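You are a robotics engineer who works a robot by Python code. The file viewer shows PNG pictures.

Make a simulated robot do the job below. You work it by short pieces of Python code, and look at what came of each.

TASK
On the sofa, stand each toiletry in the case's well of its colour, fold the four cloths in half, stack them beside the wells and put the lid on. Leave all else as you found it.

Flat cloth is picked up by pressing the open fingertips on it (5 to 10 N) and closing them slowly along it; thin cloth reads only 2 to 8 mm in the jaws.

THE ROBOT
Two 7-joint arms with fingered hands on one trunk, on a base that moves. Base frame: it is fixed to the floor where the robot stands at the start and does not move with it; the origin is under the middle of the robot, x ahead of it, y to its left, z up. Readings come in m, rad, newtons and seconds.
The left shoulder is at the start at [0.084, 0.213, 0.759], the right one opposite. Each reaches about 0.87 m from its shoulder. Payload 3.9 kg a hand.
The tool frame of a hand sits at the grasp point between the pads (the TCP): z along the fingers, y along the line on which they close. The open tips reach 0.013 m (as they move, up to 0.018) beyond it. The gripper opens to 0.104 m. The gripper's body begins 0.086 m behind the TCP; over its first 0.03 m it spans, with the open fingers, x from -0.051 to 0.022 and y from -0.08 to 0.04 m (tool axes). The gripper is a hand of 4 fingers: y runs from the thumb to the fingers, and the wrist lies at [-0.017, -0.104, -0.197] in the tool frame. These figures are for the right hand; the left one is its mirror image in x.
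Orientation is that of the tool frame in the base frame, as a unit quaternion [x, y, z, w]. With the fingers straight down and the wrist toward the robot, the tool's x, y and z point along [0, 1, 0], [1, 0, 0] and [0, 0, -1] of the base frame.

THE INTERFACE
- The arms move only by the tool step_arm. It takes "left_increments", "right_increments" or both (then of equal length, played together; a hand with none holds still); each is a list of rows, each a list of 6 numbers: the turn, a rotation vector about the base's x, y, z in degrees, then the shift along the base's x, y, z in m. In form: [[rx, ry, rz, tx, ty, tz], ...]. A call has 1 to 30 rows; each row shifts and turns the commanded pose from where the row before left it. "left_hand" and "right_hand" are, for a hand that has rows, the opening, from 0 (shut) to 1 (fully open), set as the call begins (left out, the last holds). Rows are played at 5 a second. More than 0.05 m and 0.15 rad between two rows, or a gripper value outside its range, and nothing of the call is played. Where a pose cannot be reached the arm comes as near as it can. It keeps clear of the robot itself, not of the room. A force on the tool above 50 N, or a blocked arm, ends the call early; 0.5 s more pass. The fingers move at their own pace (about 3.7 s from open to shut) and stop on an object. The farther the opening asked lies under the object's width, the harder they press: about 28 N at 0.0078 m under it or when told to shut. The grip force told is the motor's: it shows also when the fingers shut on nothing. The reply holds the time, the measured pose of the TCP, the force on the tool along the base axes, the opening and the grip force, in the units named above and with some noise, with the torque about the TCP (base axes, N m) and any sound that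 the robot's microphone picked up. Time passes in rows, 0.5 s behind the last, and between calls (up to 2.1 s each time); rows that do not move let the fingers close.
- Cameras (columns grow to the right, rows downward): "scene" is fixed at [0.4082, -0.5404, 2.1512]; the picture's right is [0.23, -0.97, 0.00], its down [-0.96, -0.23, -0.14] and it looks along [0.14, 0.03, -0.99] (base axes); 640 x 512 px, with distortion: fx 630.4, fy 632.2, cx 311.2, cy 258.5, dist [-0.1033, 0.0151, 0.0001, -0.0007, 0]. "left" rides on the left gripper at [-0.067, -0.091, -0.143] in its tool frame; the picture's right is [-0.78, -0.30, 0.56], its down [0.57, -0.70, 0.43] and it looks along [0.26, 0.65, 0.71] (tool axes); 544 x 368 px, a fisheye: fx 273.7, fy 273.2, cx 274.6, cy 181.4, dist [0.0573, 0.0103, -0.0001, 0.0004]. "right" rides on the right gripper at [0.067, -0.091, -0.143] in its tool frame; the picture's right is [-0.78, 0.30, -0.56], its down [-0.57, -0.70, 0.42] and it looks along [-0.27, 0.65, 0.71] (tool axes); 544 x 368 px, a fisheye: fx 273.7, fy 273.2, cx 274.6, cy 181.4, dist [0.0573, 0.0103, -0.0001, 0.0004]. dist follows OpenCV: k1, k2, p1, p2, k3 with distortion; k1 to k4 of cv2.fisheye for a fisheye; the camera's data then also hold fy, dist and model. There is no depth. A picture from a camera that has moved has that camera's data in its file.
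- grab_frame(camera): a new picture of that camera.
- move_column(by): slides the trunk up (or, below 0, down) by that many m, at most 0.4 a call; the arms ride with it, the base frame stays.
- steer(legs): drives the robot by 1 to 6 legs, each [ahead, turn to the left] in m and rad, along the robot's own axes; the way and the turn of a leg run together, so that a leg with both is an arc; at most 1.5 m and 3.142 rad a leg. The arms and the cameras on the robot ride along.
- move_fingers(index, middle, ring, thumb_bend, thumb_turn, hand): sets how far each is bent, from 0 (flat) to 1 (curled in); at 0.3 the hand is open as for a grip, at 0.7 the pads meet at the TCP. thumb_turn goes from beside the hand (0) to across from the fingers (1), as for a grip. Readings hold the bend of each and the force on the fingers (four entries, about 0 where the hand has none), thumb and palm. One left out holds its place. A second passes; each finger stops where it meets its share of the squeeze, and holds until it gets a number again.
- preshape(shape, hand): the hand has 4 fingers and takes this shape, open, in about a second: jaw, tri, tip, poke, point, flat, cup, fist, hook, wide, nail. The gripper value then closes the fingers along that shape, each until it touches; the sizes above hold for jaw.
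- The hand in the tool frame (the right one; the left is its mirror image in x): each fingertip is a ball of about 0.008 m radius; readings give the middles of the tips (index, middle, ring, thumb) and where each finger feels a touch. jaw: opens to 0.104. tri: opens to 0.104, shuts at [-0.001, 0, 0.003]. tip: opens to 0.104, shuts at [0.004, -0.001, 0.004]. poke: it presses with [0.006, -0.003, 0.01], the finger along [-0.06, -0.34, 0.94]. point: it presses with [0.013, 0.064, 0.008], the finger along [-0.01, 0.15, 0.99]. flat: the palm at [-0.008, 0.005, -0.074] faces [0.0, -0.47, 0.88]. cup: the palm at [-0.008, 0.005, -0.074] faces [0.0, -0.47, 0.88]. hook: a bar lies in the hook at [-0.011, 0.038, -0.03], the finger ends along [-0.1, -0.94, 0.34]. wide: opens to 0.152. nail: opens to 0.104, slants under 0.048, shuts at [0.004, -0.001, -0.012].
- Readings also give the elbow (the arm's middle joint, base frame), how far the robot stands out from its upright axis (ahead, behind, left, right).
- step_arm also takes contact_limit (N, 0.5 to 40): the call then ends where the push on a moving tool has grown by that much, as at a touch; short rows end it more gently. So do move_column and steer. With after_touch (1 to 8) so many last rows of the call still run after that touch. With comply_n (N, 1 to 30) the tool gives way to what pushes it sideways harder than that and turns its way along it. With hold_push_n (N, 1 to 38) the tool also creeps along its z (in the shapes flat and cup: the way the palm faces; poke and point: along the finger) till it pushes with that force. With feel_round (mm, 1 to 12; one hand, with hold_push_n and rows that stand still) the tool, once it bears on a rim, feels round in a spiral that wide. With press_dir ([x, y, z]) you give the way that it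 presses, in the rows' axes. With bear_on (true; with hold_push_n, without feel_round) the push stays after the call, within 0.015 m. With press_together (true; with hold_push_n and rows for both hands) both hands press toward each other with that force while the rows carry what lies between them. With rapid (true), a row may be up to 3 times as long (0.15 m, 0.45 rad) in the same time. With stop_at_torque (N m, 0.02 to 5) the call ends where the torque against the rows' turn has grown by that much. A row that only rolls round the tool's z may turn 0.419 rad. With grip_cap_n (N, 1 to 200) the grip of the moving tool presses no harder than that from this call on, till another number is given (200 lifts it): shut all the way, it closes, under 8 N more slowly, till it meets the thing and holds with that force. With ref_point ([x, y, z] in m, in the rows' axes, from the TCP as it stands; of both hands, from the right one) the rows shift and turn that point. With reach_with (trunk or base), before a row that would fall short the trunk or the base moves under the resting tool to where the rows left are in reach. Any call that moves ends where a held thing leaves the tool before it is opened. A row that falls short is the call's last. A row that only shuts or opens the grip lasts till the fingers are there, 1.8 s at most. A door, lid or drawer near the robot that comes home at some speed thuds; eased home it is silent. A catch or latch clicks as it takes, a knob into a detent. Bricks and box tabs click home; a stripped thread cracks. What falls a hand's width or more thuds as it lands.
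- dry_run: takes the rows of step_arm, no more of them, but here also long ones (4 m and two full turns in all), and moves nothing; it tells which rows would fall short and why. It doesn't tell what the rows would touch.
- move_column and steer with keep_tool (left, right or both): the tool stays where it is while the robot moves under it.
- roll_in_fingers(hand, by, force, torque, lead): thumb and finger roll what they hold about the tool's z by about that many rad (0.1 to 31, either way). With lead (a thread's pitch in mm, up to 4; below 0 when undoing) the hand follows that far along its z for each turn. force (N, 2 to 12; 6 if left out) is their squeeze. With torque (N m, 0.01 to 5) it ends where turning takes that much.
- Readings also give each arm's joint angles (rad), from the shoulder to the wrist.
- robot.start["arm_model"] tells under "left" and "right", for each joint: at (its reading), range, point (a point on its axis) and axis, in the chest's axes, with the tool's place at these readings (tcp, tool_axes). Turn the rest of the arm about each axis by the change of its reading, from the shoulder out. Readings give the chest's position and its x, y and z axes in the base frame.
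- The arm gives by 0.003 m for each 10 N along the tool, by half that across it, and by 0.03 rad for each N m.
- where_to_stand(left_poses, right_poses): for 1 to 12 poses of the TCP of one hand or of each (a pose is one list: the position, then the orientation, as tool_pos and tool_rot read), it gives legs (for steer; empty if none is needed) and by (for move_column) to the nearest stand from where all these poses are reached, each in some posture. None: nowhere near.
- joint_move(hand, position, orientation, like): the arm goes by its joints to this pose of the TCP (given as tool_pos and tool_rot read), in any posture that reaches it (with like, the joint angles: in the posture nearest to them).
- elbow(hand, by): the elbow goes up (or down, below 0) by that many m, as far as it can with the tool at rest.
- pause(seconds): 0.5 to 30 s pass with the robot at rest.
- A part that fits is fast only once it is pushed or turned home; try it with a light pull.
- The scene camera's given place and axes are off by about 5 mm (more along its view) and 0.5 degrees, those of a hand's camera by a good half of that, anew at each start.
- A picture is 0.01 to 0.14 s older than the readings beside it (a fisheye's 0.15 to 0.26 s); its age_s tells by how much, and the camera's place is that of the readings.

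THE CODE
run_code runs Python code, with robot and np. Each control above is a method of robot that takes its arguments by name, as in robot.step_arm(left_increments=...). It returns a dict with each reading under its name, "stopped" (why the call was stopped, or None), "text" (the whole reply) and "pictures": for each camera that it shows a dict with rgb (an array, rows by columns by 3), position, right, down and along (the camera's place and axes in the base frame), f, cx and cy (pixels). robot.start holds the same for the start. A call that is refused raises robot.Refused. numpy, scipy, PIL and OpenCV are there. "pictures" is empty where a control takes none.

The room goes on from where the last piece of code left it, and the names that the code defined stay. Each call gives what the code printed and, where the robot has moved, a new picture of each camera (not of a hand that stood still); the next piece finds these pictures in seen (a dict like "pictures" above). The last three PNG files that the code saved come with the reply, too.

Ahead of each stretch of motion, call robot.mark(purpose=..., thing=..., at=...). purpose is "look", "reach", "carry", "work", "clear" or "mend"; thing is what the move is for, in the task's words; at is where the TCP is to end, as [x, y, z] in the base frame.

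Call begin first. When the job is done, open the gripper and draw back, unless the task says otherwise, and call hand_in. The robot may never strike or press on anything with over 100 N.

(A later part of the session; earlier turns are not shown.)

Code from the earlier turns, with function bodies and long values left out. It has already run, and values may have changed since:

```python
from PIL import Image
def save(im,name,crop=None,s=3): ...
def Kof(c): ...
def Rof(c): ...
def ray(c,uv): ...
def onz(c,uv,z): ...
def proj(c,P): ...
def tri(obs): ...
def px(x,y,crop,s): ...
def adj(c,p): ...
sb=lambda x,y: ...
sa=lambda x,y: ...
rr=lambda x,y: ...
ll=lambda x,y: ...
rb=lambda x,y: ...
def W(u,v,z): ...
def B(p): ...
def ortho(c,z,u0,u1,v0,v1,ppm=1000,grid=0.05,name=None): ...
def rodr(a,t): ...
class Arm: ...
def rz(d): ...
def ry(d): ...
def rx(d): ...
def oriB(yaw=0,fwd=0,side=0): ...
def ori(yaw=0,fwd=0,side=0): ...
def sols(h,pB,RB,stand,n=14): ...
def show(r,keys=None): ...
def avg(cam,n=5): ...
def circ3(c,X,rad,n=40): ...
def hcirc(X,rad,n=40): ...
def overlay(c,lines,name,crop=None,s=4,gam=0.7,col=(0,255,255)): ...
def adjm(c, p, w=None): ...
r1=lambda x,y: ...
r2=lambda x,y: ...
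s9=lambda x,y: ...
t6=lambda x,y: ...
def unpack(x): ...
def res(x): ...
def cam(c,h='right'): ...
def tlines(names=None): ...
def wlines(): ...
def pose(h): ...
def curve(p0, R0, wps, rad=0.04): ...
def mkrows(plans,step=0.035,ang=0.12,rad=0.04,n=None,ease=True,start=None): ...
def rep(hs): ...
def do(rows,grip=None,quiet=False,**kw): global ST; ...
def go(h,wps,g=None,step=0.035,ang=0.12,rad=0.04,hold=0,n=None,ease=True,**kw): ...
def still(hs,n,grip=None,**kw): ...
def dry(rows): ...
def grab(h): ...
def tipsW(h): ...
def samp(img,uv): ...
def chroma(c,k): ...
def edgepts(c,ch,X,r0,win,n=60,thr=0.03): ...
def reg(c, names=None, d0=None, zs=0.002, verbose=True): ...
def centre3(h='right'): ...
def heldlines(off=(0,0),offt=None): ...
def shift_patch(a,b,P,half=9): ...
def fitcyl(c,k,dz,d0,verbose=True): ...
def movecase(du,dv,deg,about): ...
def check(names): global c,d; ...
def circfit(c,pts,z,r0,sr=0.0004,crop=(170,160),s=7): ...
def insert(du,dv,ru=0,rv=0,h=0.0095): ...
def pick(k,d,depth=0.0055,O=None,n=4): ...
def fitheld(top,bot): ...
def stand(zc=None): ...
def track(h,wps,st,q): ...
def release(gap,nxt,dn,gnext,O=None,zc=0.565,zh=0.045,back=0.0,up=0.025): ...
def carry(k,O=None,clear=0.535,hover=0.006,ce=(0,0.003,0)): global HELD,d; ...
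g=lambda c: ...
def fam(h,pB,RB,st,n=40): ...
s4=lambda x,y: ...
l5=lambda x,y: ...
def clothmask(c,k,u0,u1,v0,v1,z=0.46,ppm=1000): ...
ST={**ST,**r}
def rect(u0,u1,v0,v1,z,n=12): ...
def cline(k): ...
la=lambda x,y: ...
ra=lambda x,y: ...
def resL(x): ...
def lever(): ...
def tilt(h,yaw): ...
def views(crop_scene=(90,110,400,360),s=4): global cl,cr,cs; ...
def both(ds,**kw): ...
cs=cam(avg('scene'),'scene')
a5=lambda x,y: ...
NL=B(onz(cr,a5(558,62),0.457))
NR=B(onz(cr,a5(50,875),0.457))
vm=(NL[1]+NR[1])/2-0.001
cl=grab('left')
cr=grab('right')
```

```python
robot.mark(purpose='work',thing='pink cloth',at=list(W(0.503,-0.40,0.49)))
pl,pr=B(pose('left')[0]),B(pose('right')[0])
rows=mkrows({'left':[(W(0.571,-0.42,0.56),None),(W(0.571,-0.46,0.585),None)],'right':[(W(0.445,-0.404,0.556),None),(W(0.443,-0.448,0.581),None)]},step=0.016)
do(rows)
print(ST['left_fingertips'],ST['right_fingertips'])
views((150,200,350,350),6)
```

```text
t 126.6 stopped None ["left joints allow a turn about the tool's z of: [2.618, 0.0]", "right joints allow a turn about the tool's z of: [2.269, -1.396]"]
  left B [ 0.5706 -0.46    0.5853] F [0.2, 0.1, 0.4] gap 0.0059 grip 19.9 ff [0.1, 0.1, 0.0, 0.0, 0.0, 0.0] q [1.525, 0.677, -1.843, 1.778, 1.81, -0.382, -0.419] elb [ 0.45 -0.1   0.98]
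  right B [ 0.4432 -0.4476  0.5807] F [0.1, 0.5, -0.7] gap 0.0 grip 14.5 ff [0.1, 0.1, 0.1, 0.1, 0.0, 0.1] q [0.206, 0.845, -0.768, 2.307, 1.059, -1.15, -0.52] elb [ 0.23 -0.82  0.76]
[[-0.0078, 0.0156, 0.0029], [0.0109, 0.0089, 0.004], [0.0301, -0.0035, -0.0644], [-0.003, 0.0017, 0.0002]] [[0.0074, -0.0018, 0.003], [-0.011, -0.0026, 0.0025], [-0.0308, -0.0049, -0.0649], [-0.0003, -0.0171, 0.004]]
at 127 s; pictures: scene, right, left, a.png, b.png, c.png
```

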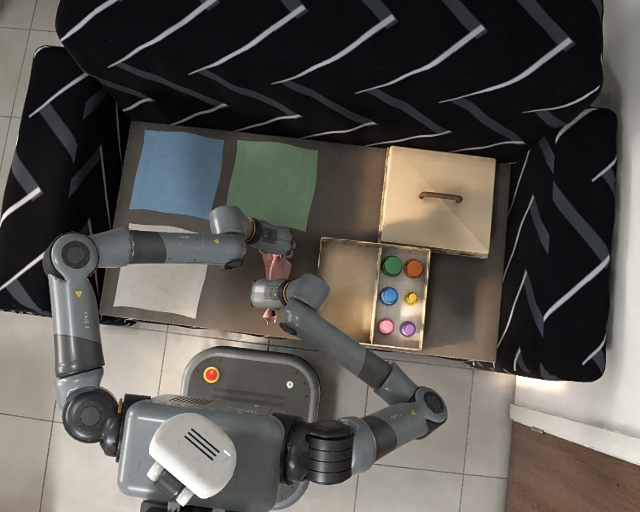

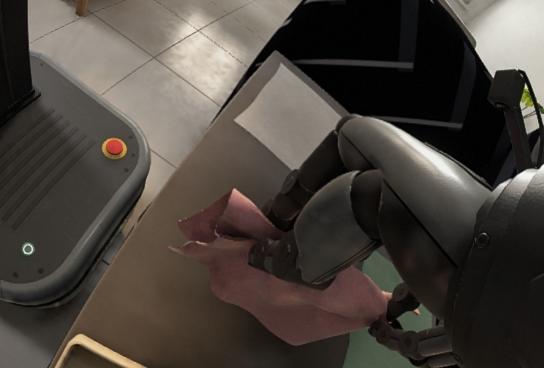

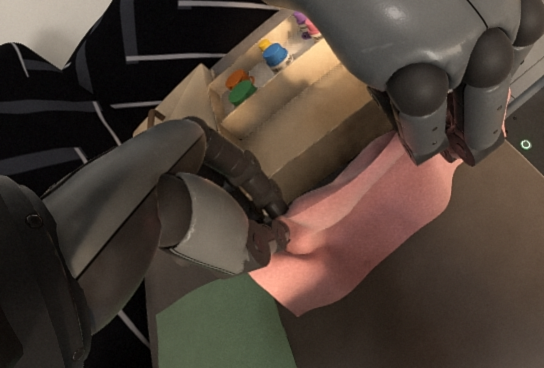

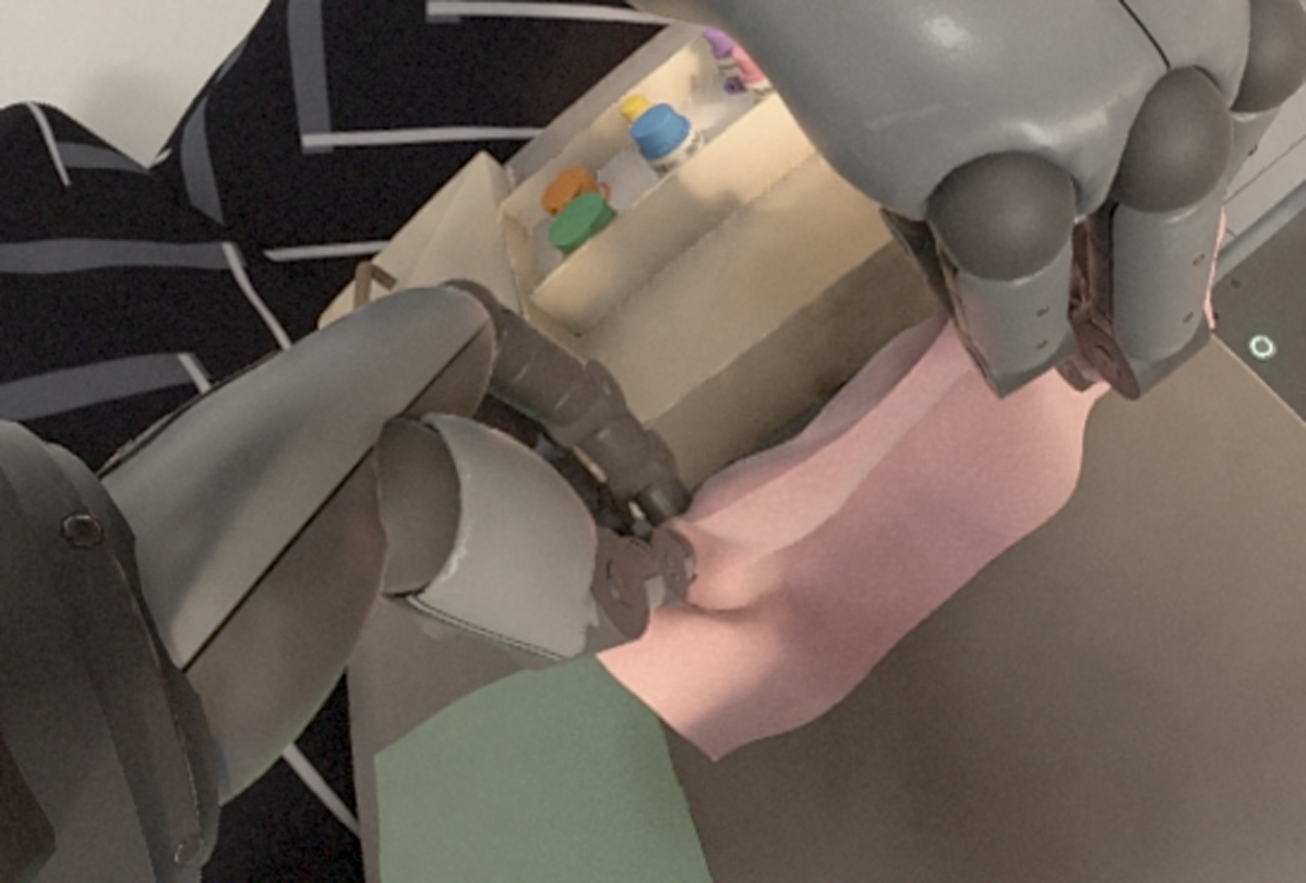

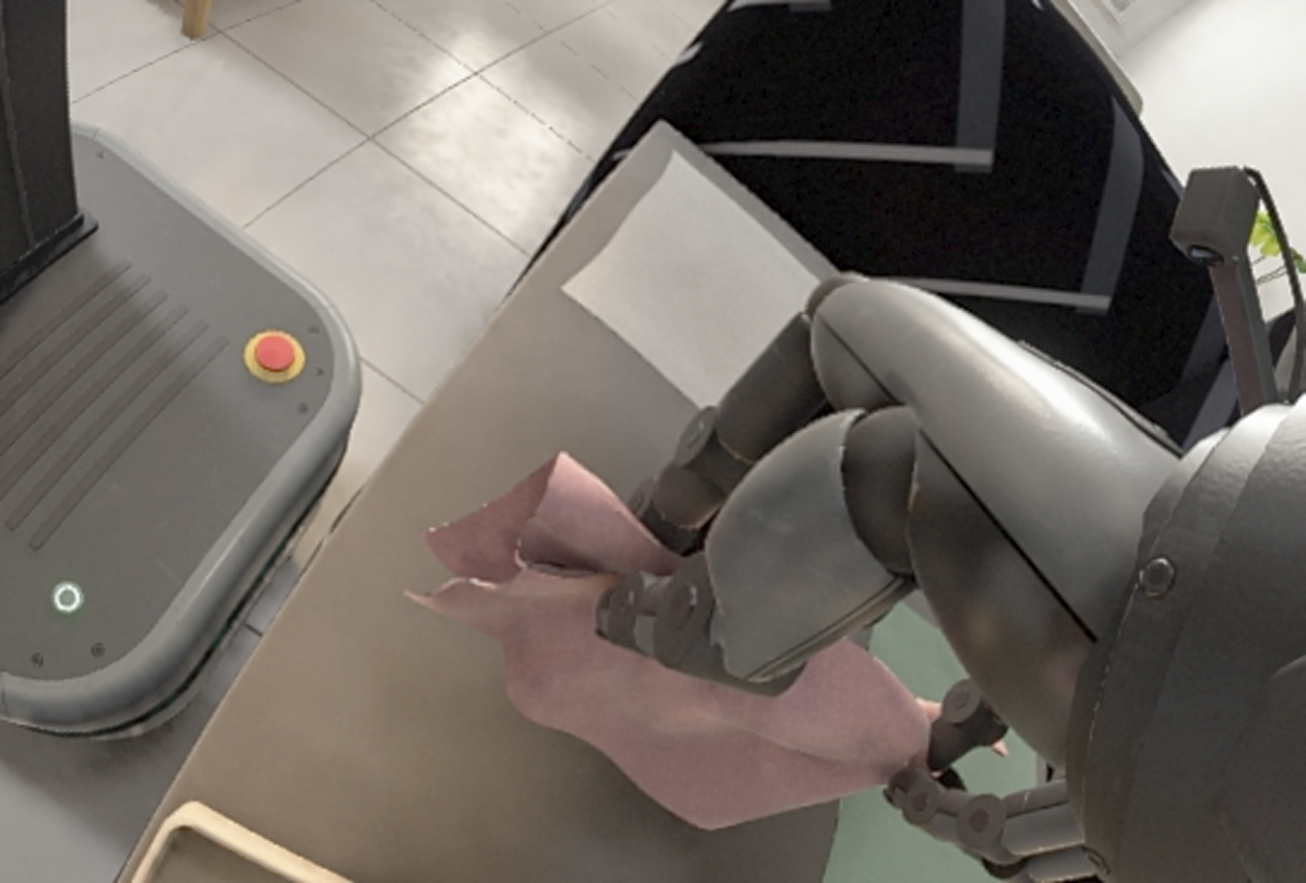

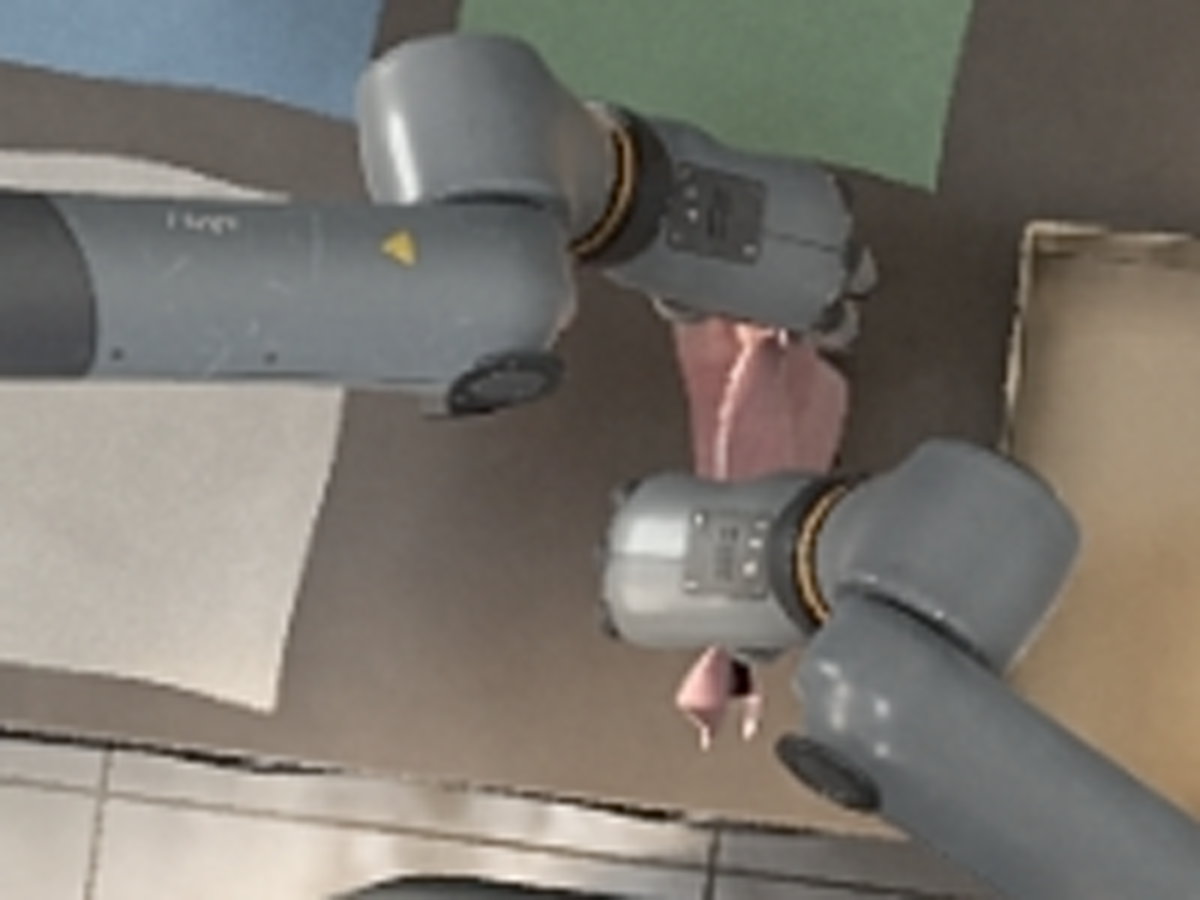

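```python
rows=mkrows({'left':[(W(0.571,-0.452,0.54),ori(-90,0,-15)),(W(0.571,-0.395,0.505),ori(-90,0,-22)),(W(0.571,-0.355,0.491),ori(-90,0,-25))],
             'right':[(W(0.443,-0.440,0.536),ori(90,0,-15)),(W(0.443,-0.383,0.503),ori(90,0,-22)),(W(0.443,-0.343,0.490),ori(90,0,-25))]},step=0.014,ang=0.07)
print(len(rows['left']));dry(rows)
```

```text
13
every row is in reach
left fingertips at the last pose, as now bent (base frame): [[0.6, -0.308, 0.495], [0.618, -0.3, 0.491], [0.632, -0.257, 0.547], [0.603, -0.293, 0.491]]
right fingertips at the last pose, as now bent (base frame): [[0.47, -0.296, 0.488], [0.488, -0.296, 0.489], [0.504, -0.267, 0.55], [0.479, -0.311, 0.495]]
at 127 s; pictures: scene
```

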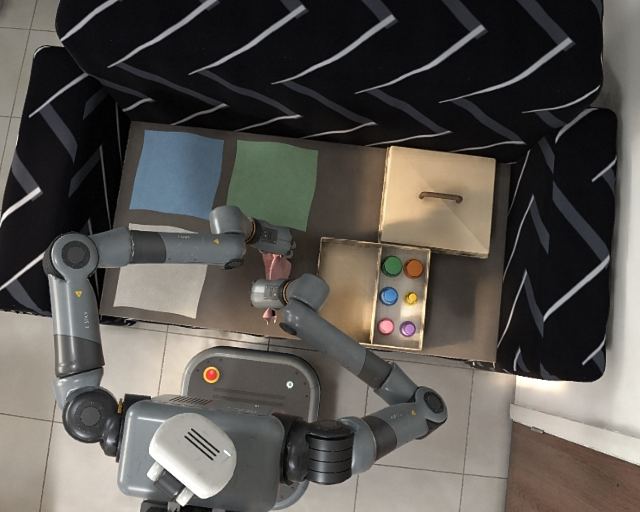

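```python
do(rows)
print(ST['left_fingertips'],ST['right_fingertips'])
views((150,200,350,350),6)
```

```text
t 130.0 stopped None ["left joints allow a turn about the tool's z of: [2.269, -1.222]", "right joints allow a turn about the tool's z of: [1.745, -1.222]"]
  left B [ 0.5711 -0.3548  0.4908] F [0.1, 0.1, 0.4] gap 0.0057 grip 20.0 ff [0.0, 0.0, 0.0, 0.0, 0.1, 0.0] q [0.679, 0.808, -1.112, 1.454, 2.279, -0.749, -1.58] elb [ 0.34 -0.01  0.81]
  right B [ 0.4427 -0.343   0.4896] F [-0.3, 0.2, 0.1] gap 0.0 grip 13.5 ff [0.0, 0.0, 0.1, 0.0, 0.1, 0.1] q [0.522, 0.325, -1.222, 1.789, 0.628, -1.415, -0.195] elb [ 0.32 -0.68  0.72]
[[-0.0078, 0.0156, 0.0029], [0.0109, 0.0089, 0.004], [0.0301, -0.0035, -0.0644], [-0.003, 0.0017, 0.0002]] [[0.0074, -0.0018, 0.003], [-0.011, -0.0026, 0.0025], [-0.0308, -0.0049, -0.0649], [-0.0003, -0.0171, 0.004]]
at 130 s; pictures: scene, right, left, a.png, b.png, c.png
```

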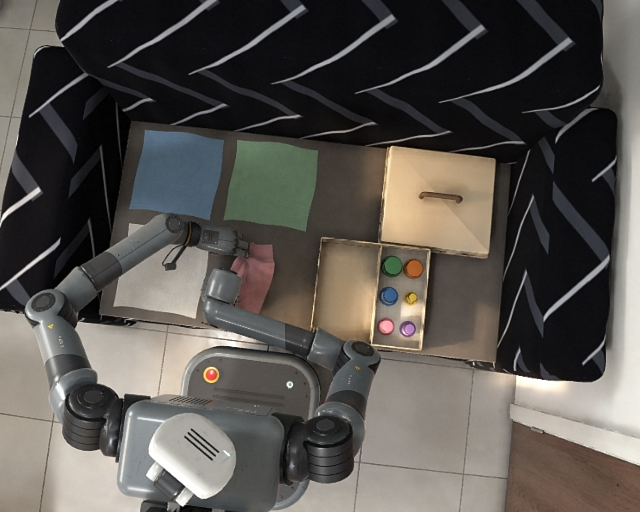

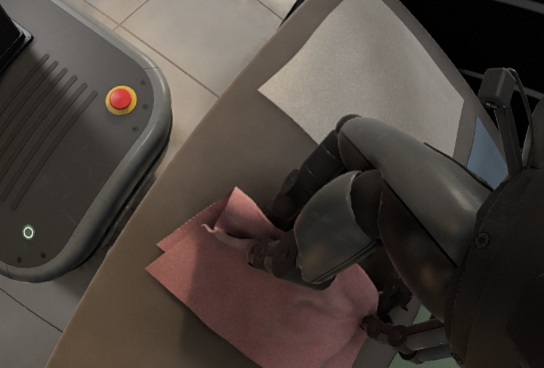

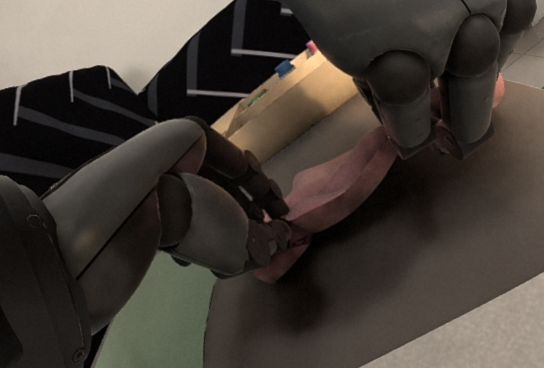

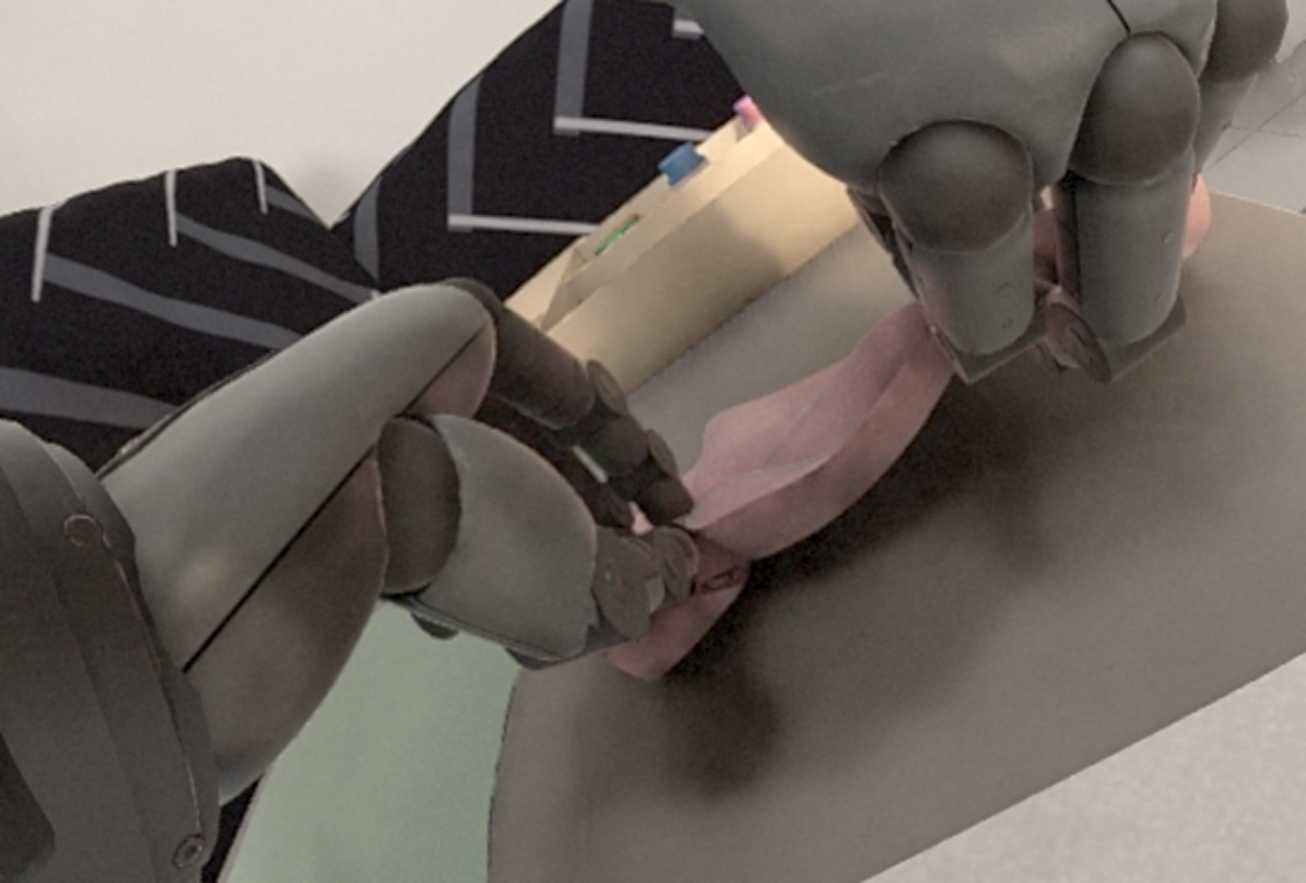

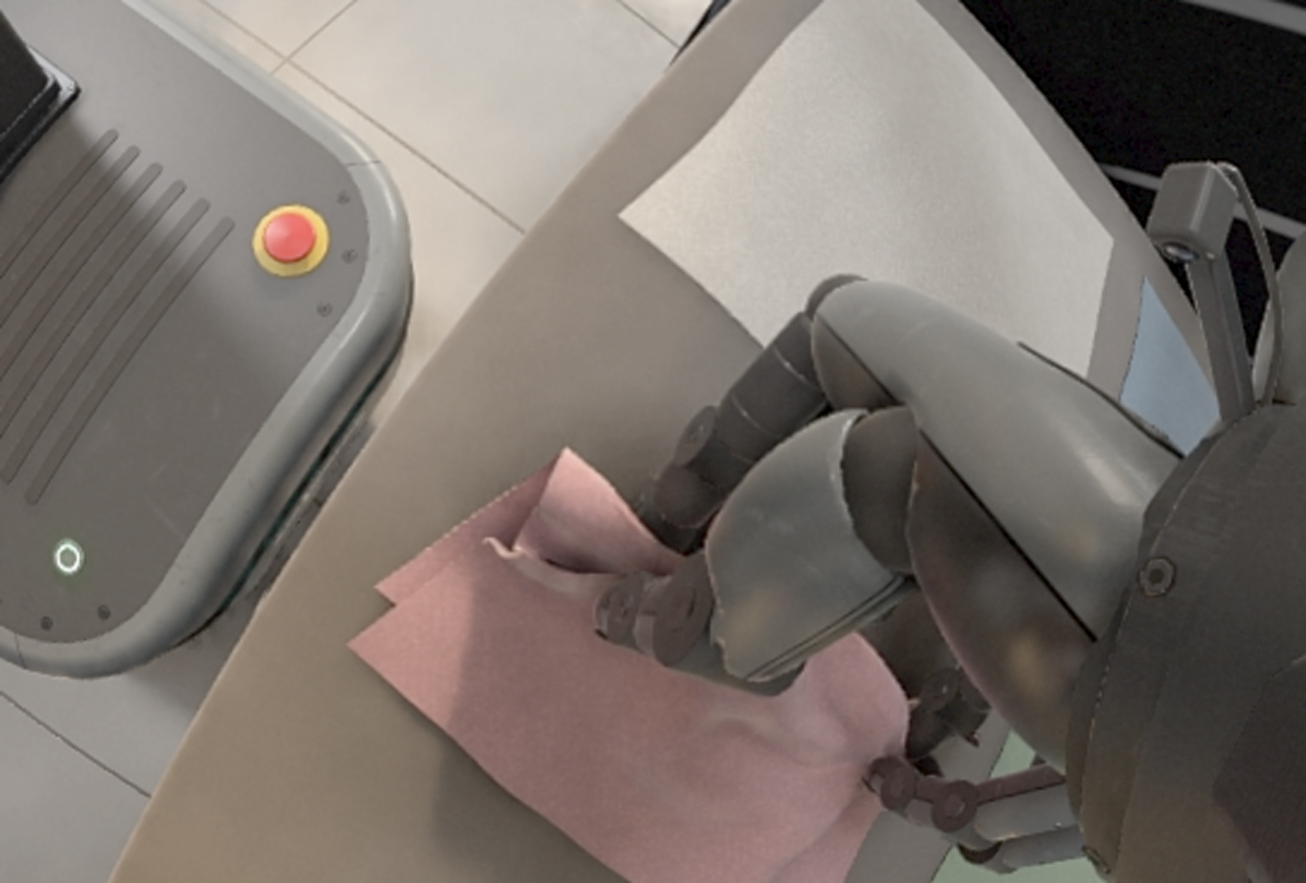

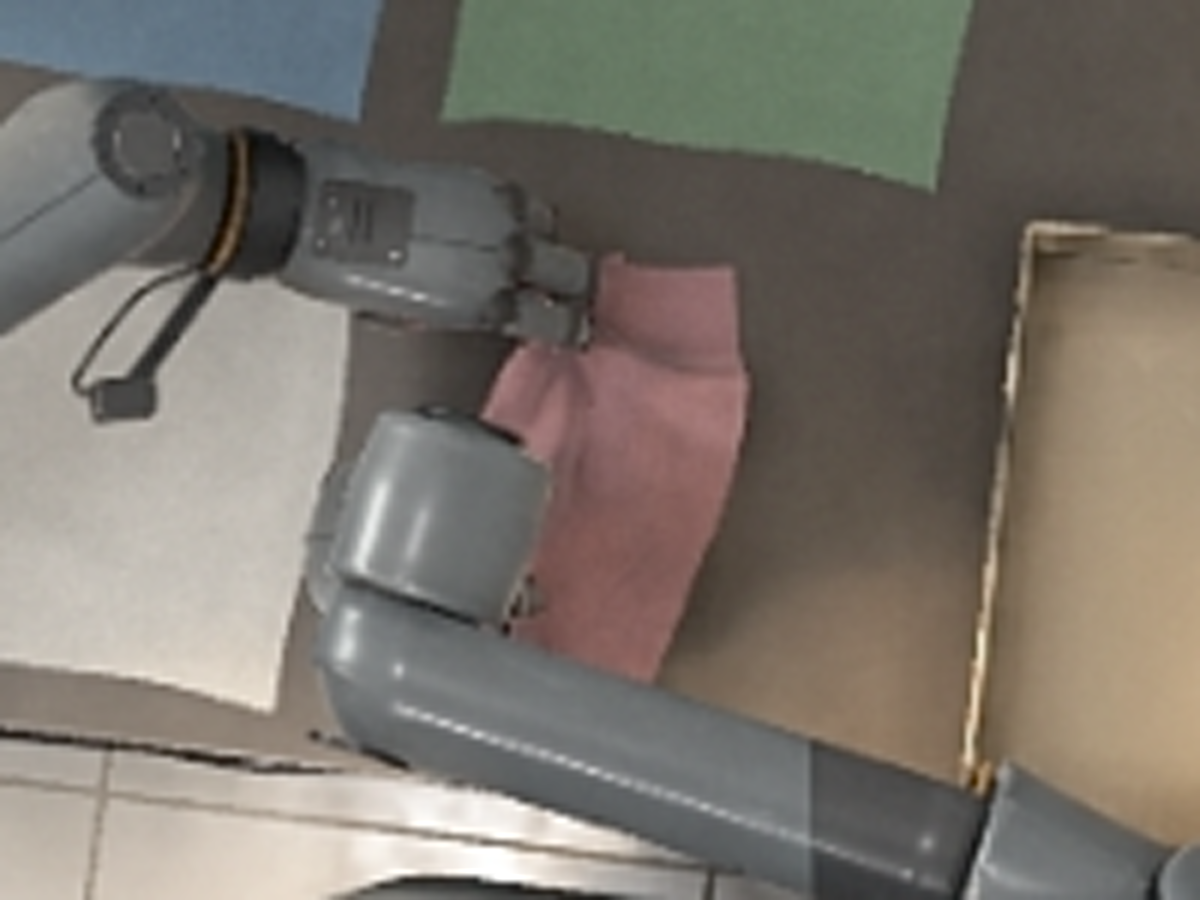

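```python
robot.mark(purpose='clear',thing='pink cloth',at=list(W(0.503,-0.32,0.56)))
both([(0,0,0),(0,0.002,0),(0,0.003,0),(0,0.003,0),(0,0.003,0),(0,0.003,0),(0,0.003,0.001)],grip={'left':0.33,'right':0.33})
cr1=grab('right')
pl,pr=B(pose('left')[0]),B(pose('right')[0])
rows=mkrows({'left':[(W(*(pl+[0,0.022,0.018])),None),(W(*(pl+[0,0.04,0.075])),ori(-90,0,-5))],'right':[(W(*(pr+[0,0.022,0.018])),None),(W(*(pr+[0,0.04,0.075])),ori(90,0,-5))]},step=0.016,ang=0.1)
do(rows)
views((150,200,350,350),6)
```

```text
t 132.7 stopped None ["left joints allow a turn about the tool's z of: [2.269, -1.222]", "right joints allow a turn about the tool's z of: [1.745, -1.222]"]
  left B [ 0.5709 -0.3373  0.4917] F [-0.1, -0.2, 0.3] gap 0.0332 grip 0.1 ff [0.0, 0.0, 0.0, 0.1, 0.0, 0.0] q [0.675, 0.841, -1.108, 1.452, 2.314, -0.773, -1.613] elb [ 0.34 -0.    0.82]
  right B [ 0.4425 -0.3259  0.4911] F [0.0, 0.2, -0.1] gap 0.034 grip 0.1 ff [0.0, 0.0, 0.1, 0.0, 0.0, 0.0] q [0.541, 0.274, -1.23, 1.747, 0.627, -1.417, -0.182] elb [ 0.32 -0.66  0.72]
t 134.6 stopped None ["left joints allow a turn about the tool's z of: [2.618, -0.175]", "right joints allow a turn about the tool's z of: [1.571, -1.222]"]
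  left B [ 0.5715 -0.2982  0.5667] F [0.2, 0.3, 0.4] gap 0.0332 grip 0.1 ff [0.1, 0.0, 0.1, 0.1, 0.0, 0.0] q [1.04, 1.112, -1.426, 1.857, 1.969, -0.635, -0.995] elb [0.36 0.03 0.92]
  right B [ 0.4428 -0.2867  0.566 ] F [0.1, 0.2, -0.6] gap 0.034 grip 0.0 ff [0.0, 0.0, 0.0, 0.0, 0.0, 0.0] q [0.464, 0.339, -1.077, 1.976, 0.705, -1.292, -0.227] elb [ 0.31 -0.68  0.72]
at 135 s; pictures: scene, right, left, a.png, b.png, c.png
```

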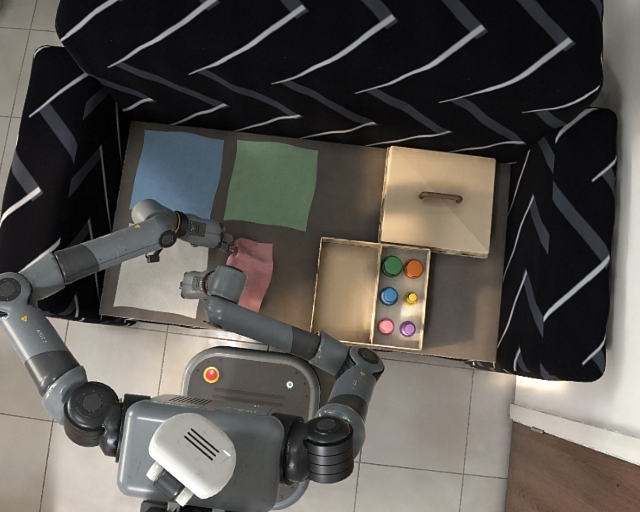

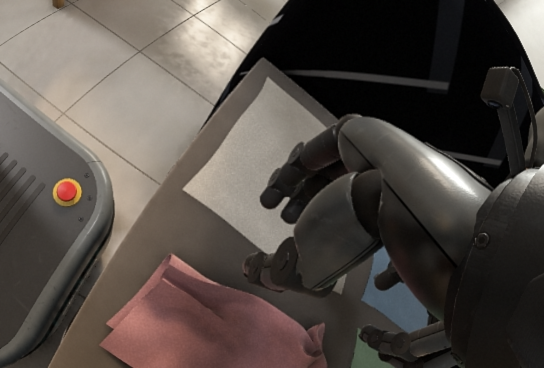

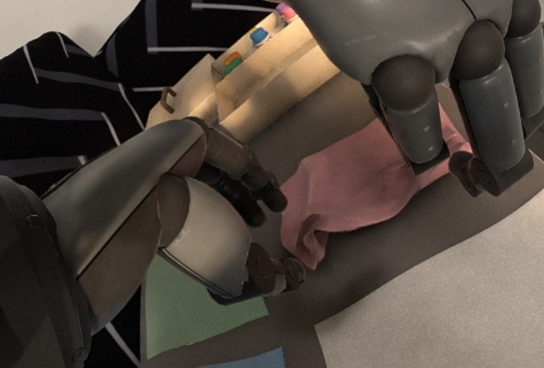

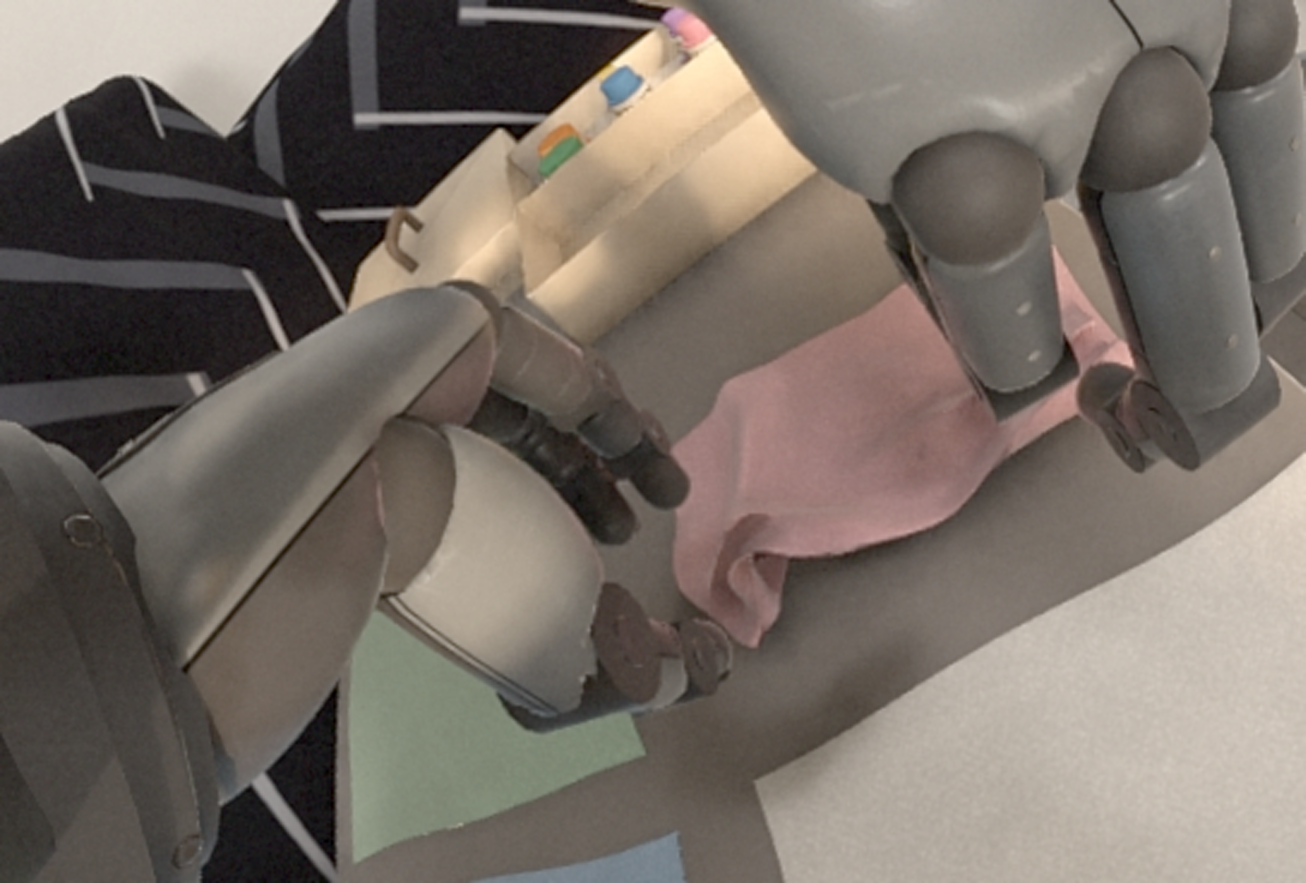

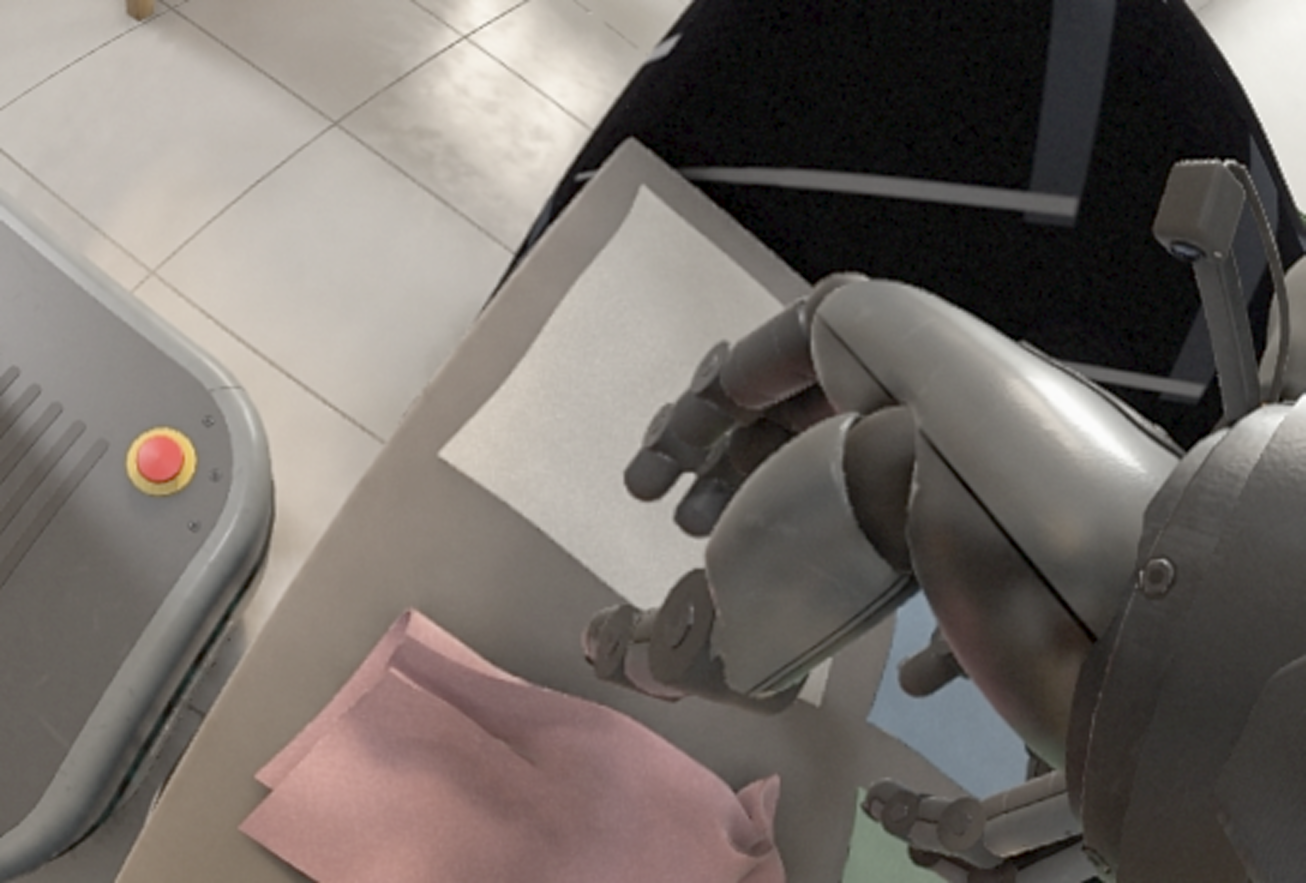

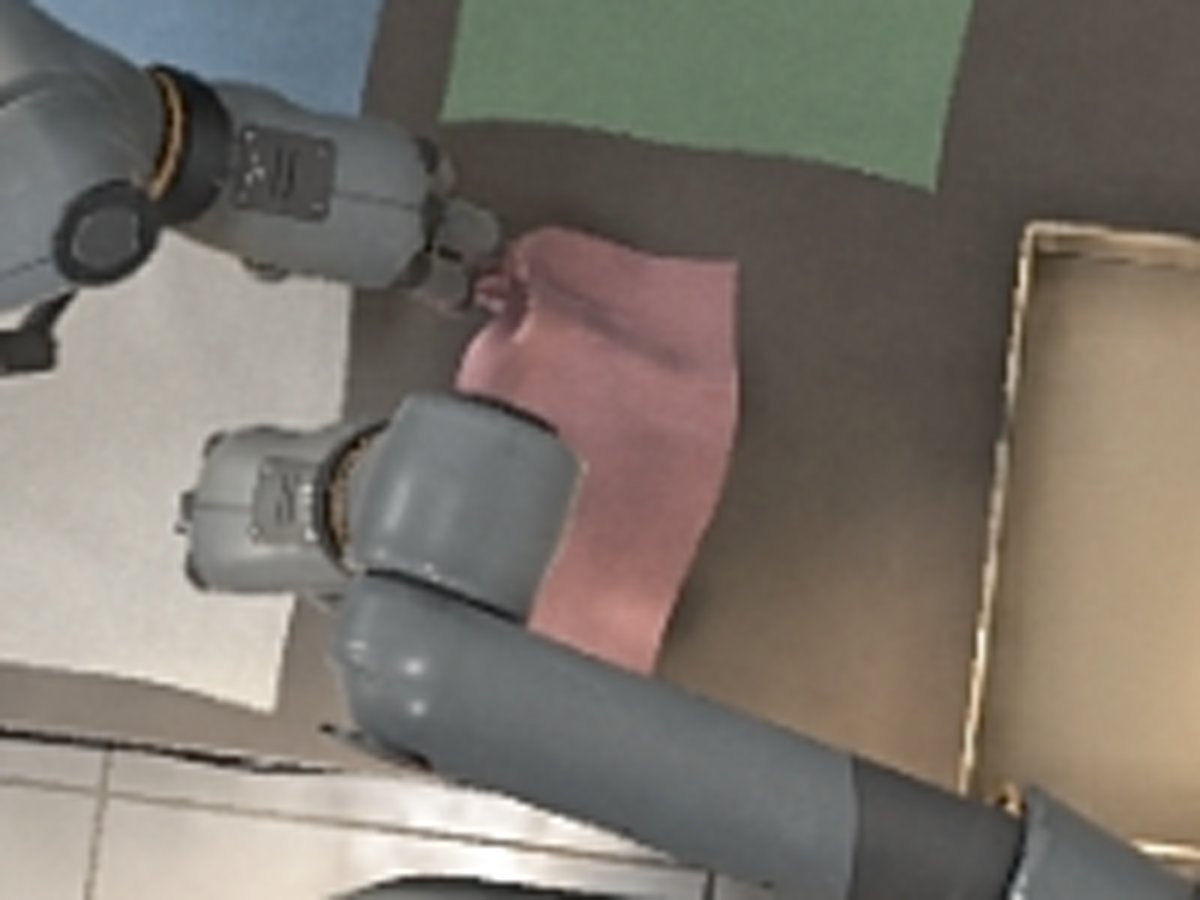

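```python
cr=cam(avg('right'),'right');cl=cam(avg('left'),'left');cs=cam(avg('scene'),'scene')
gm=lambda c,g=0.6:{**c,'rgb':(255*(c['rgb']/255.)**g).astype(np.uint8)}
ims=[ortho(gm(c),0.463,0.36,0.66,-0.50,-0.28,2200,0.02) for c in(cs,cl,cr)]
Image.fromarray(np.concatenate(ims,1)).save('a.png')
overlay(cl,[],'b.png',(265,130,400,285),8,0.6)
overlay(cr,[],'c.png',(90,240,340,368),6,0.6)
```

```text
at 135 s; pictures: a.png, b.png, c.png
```

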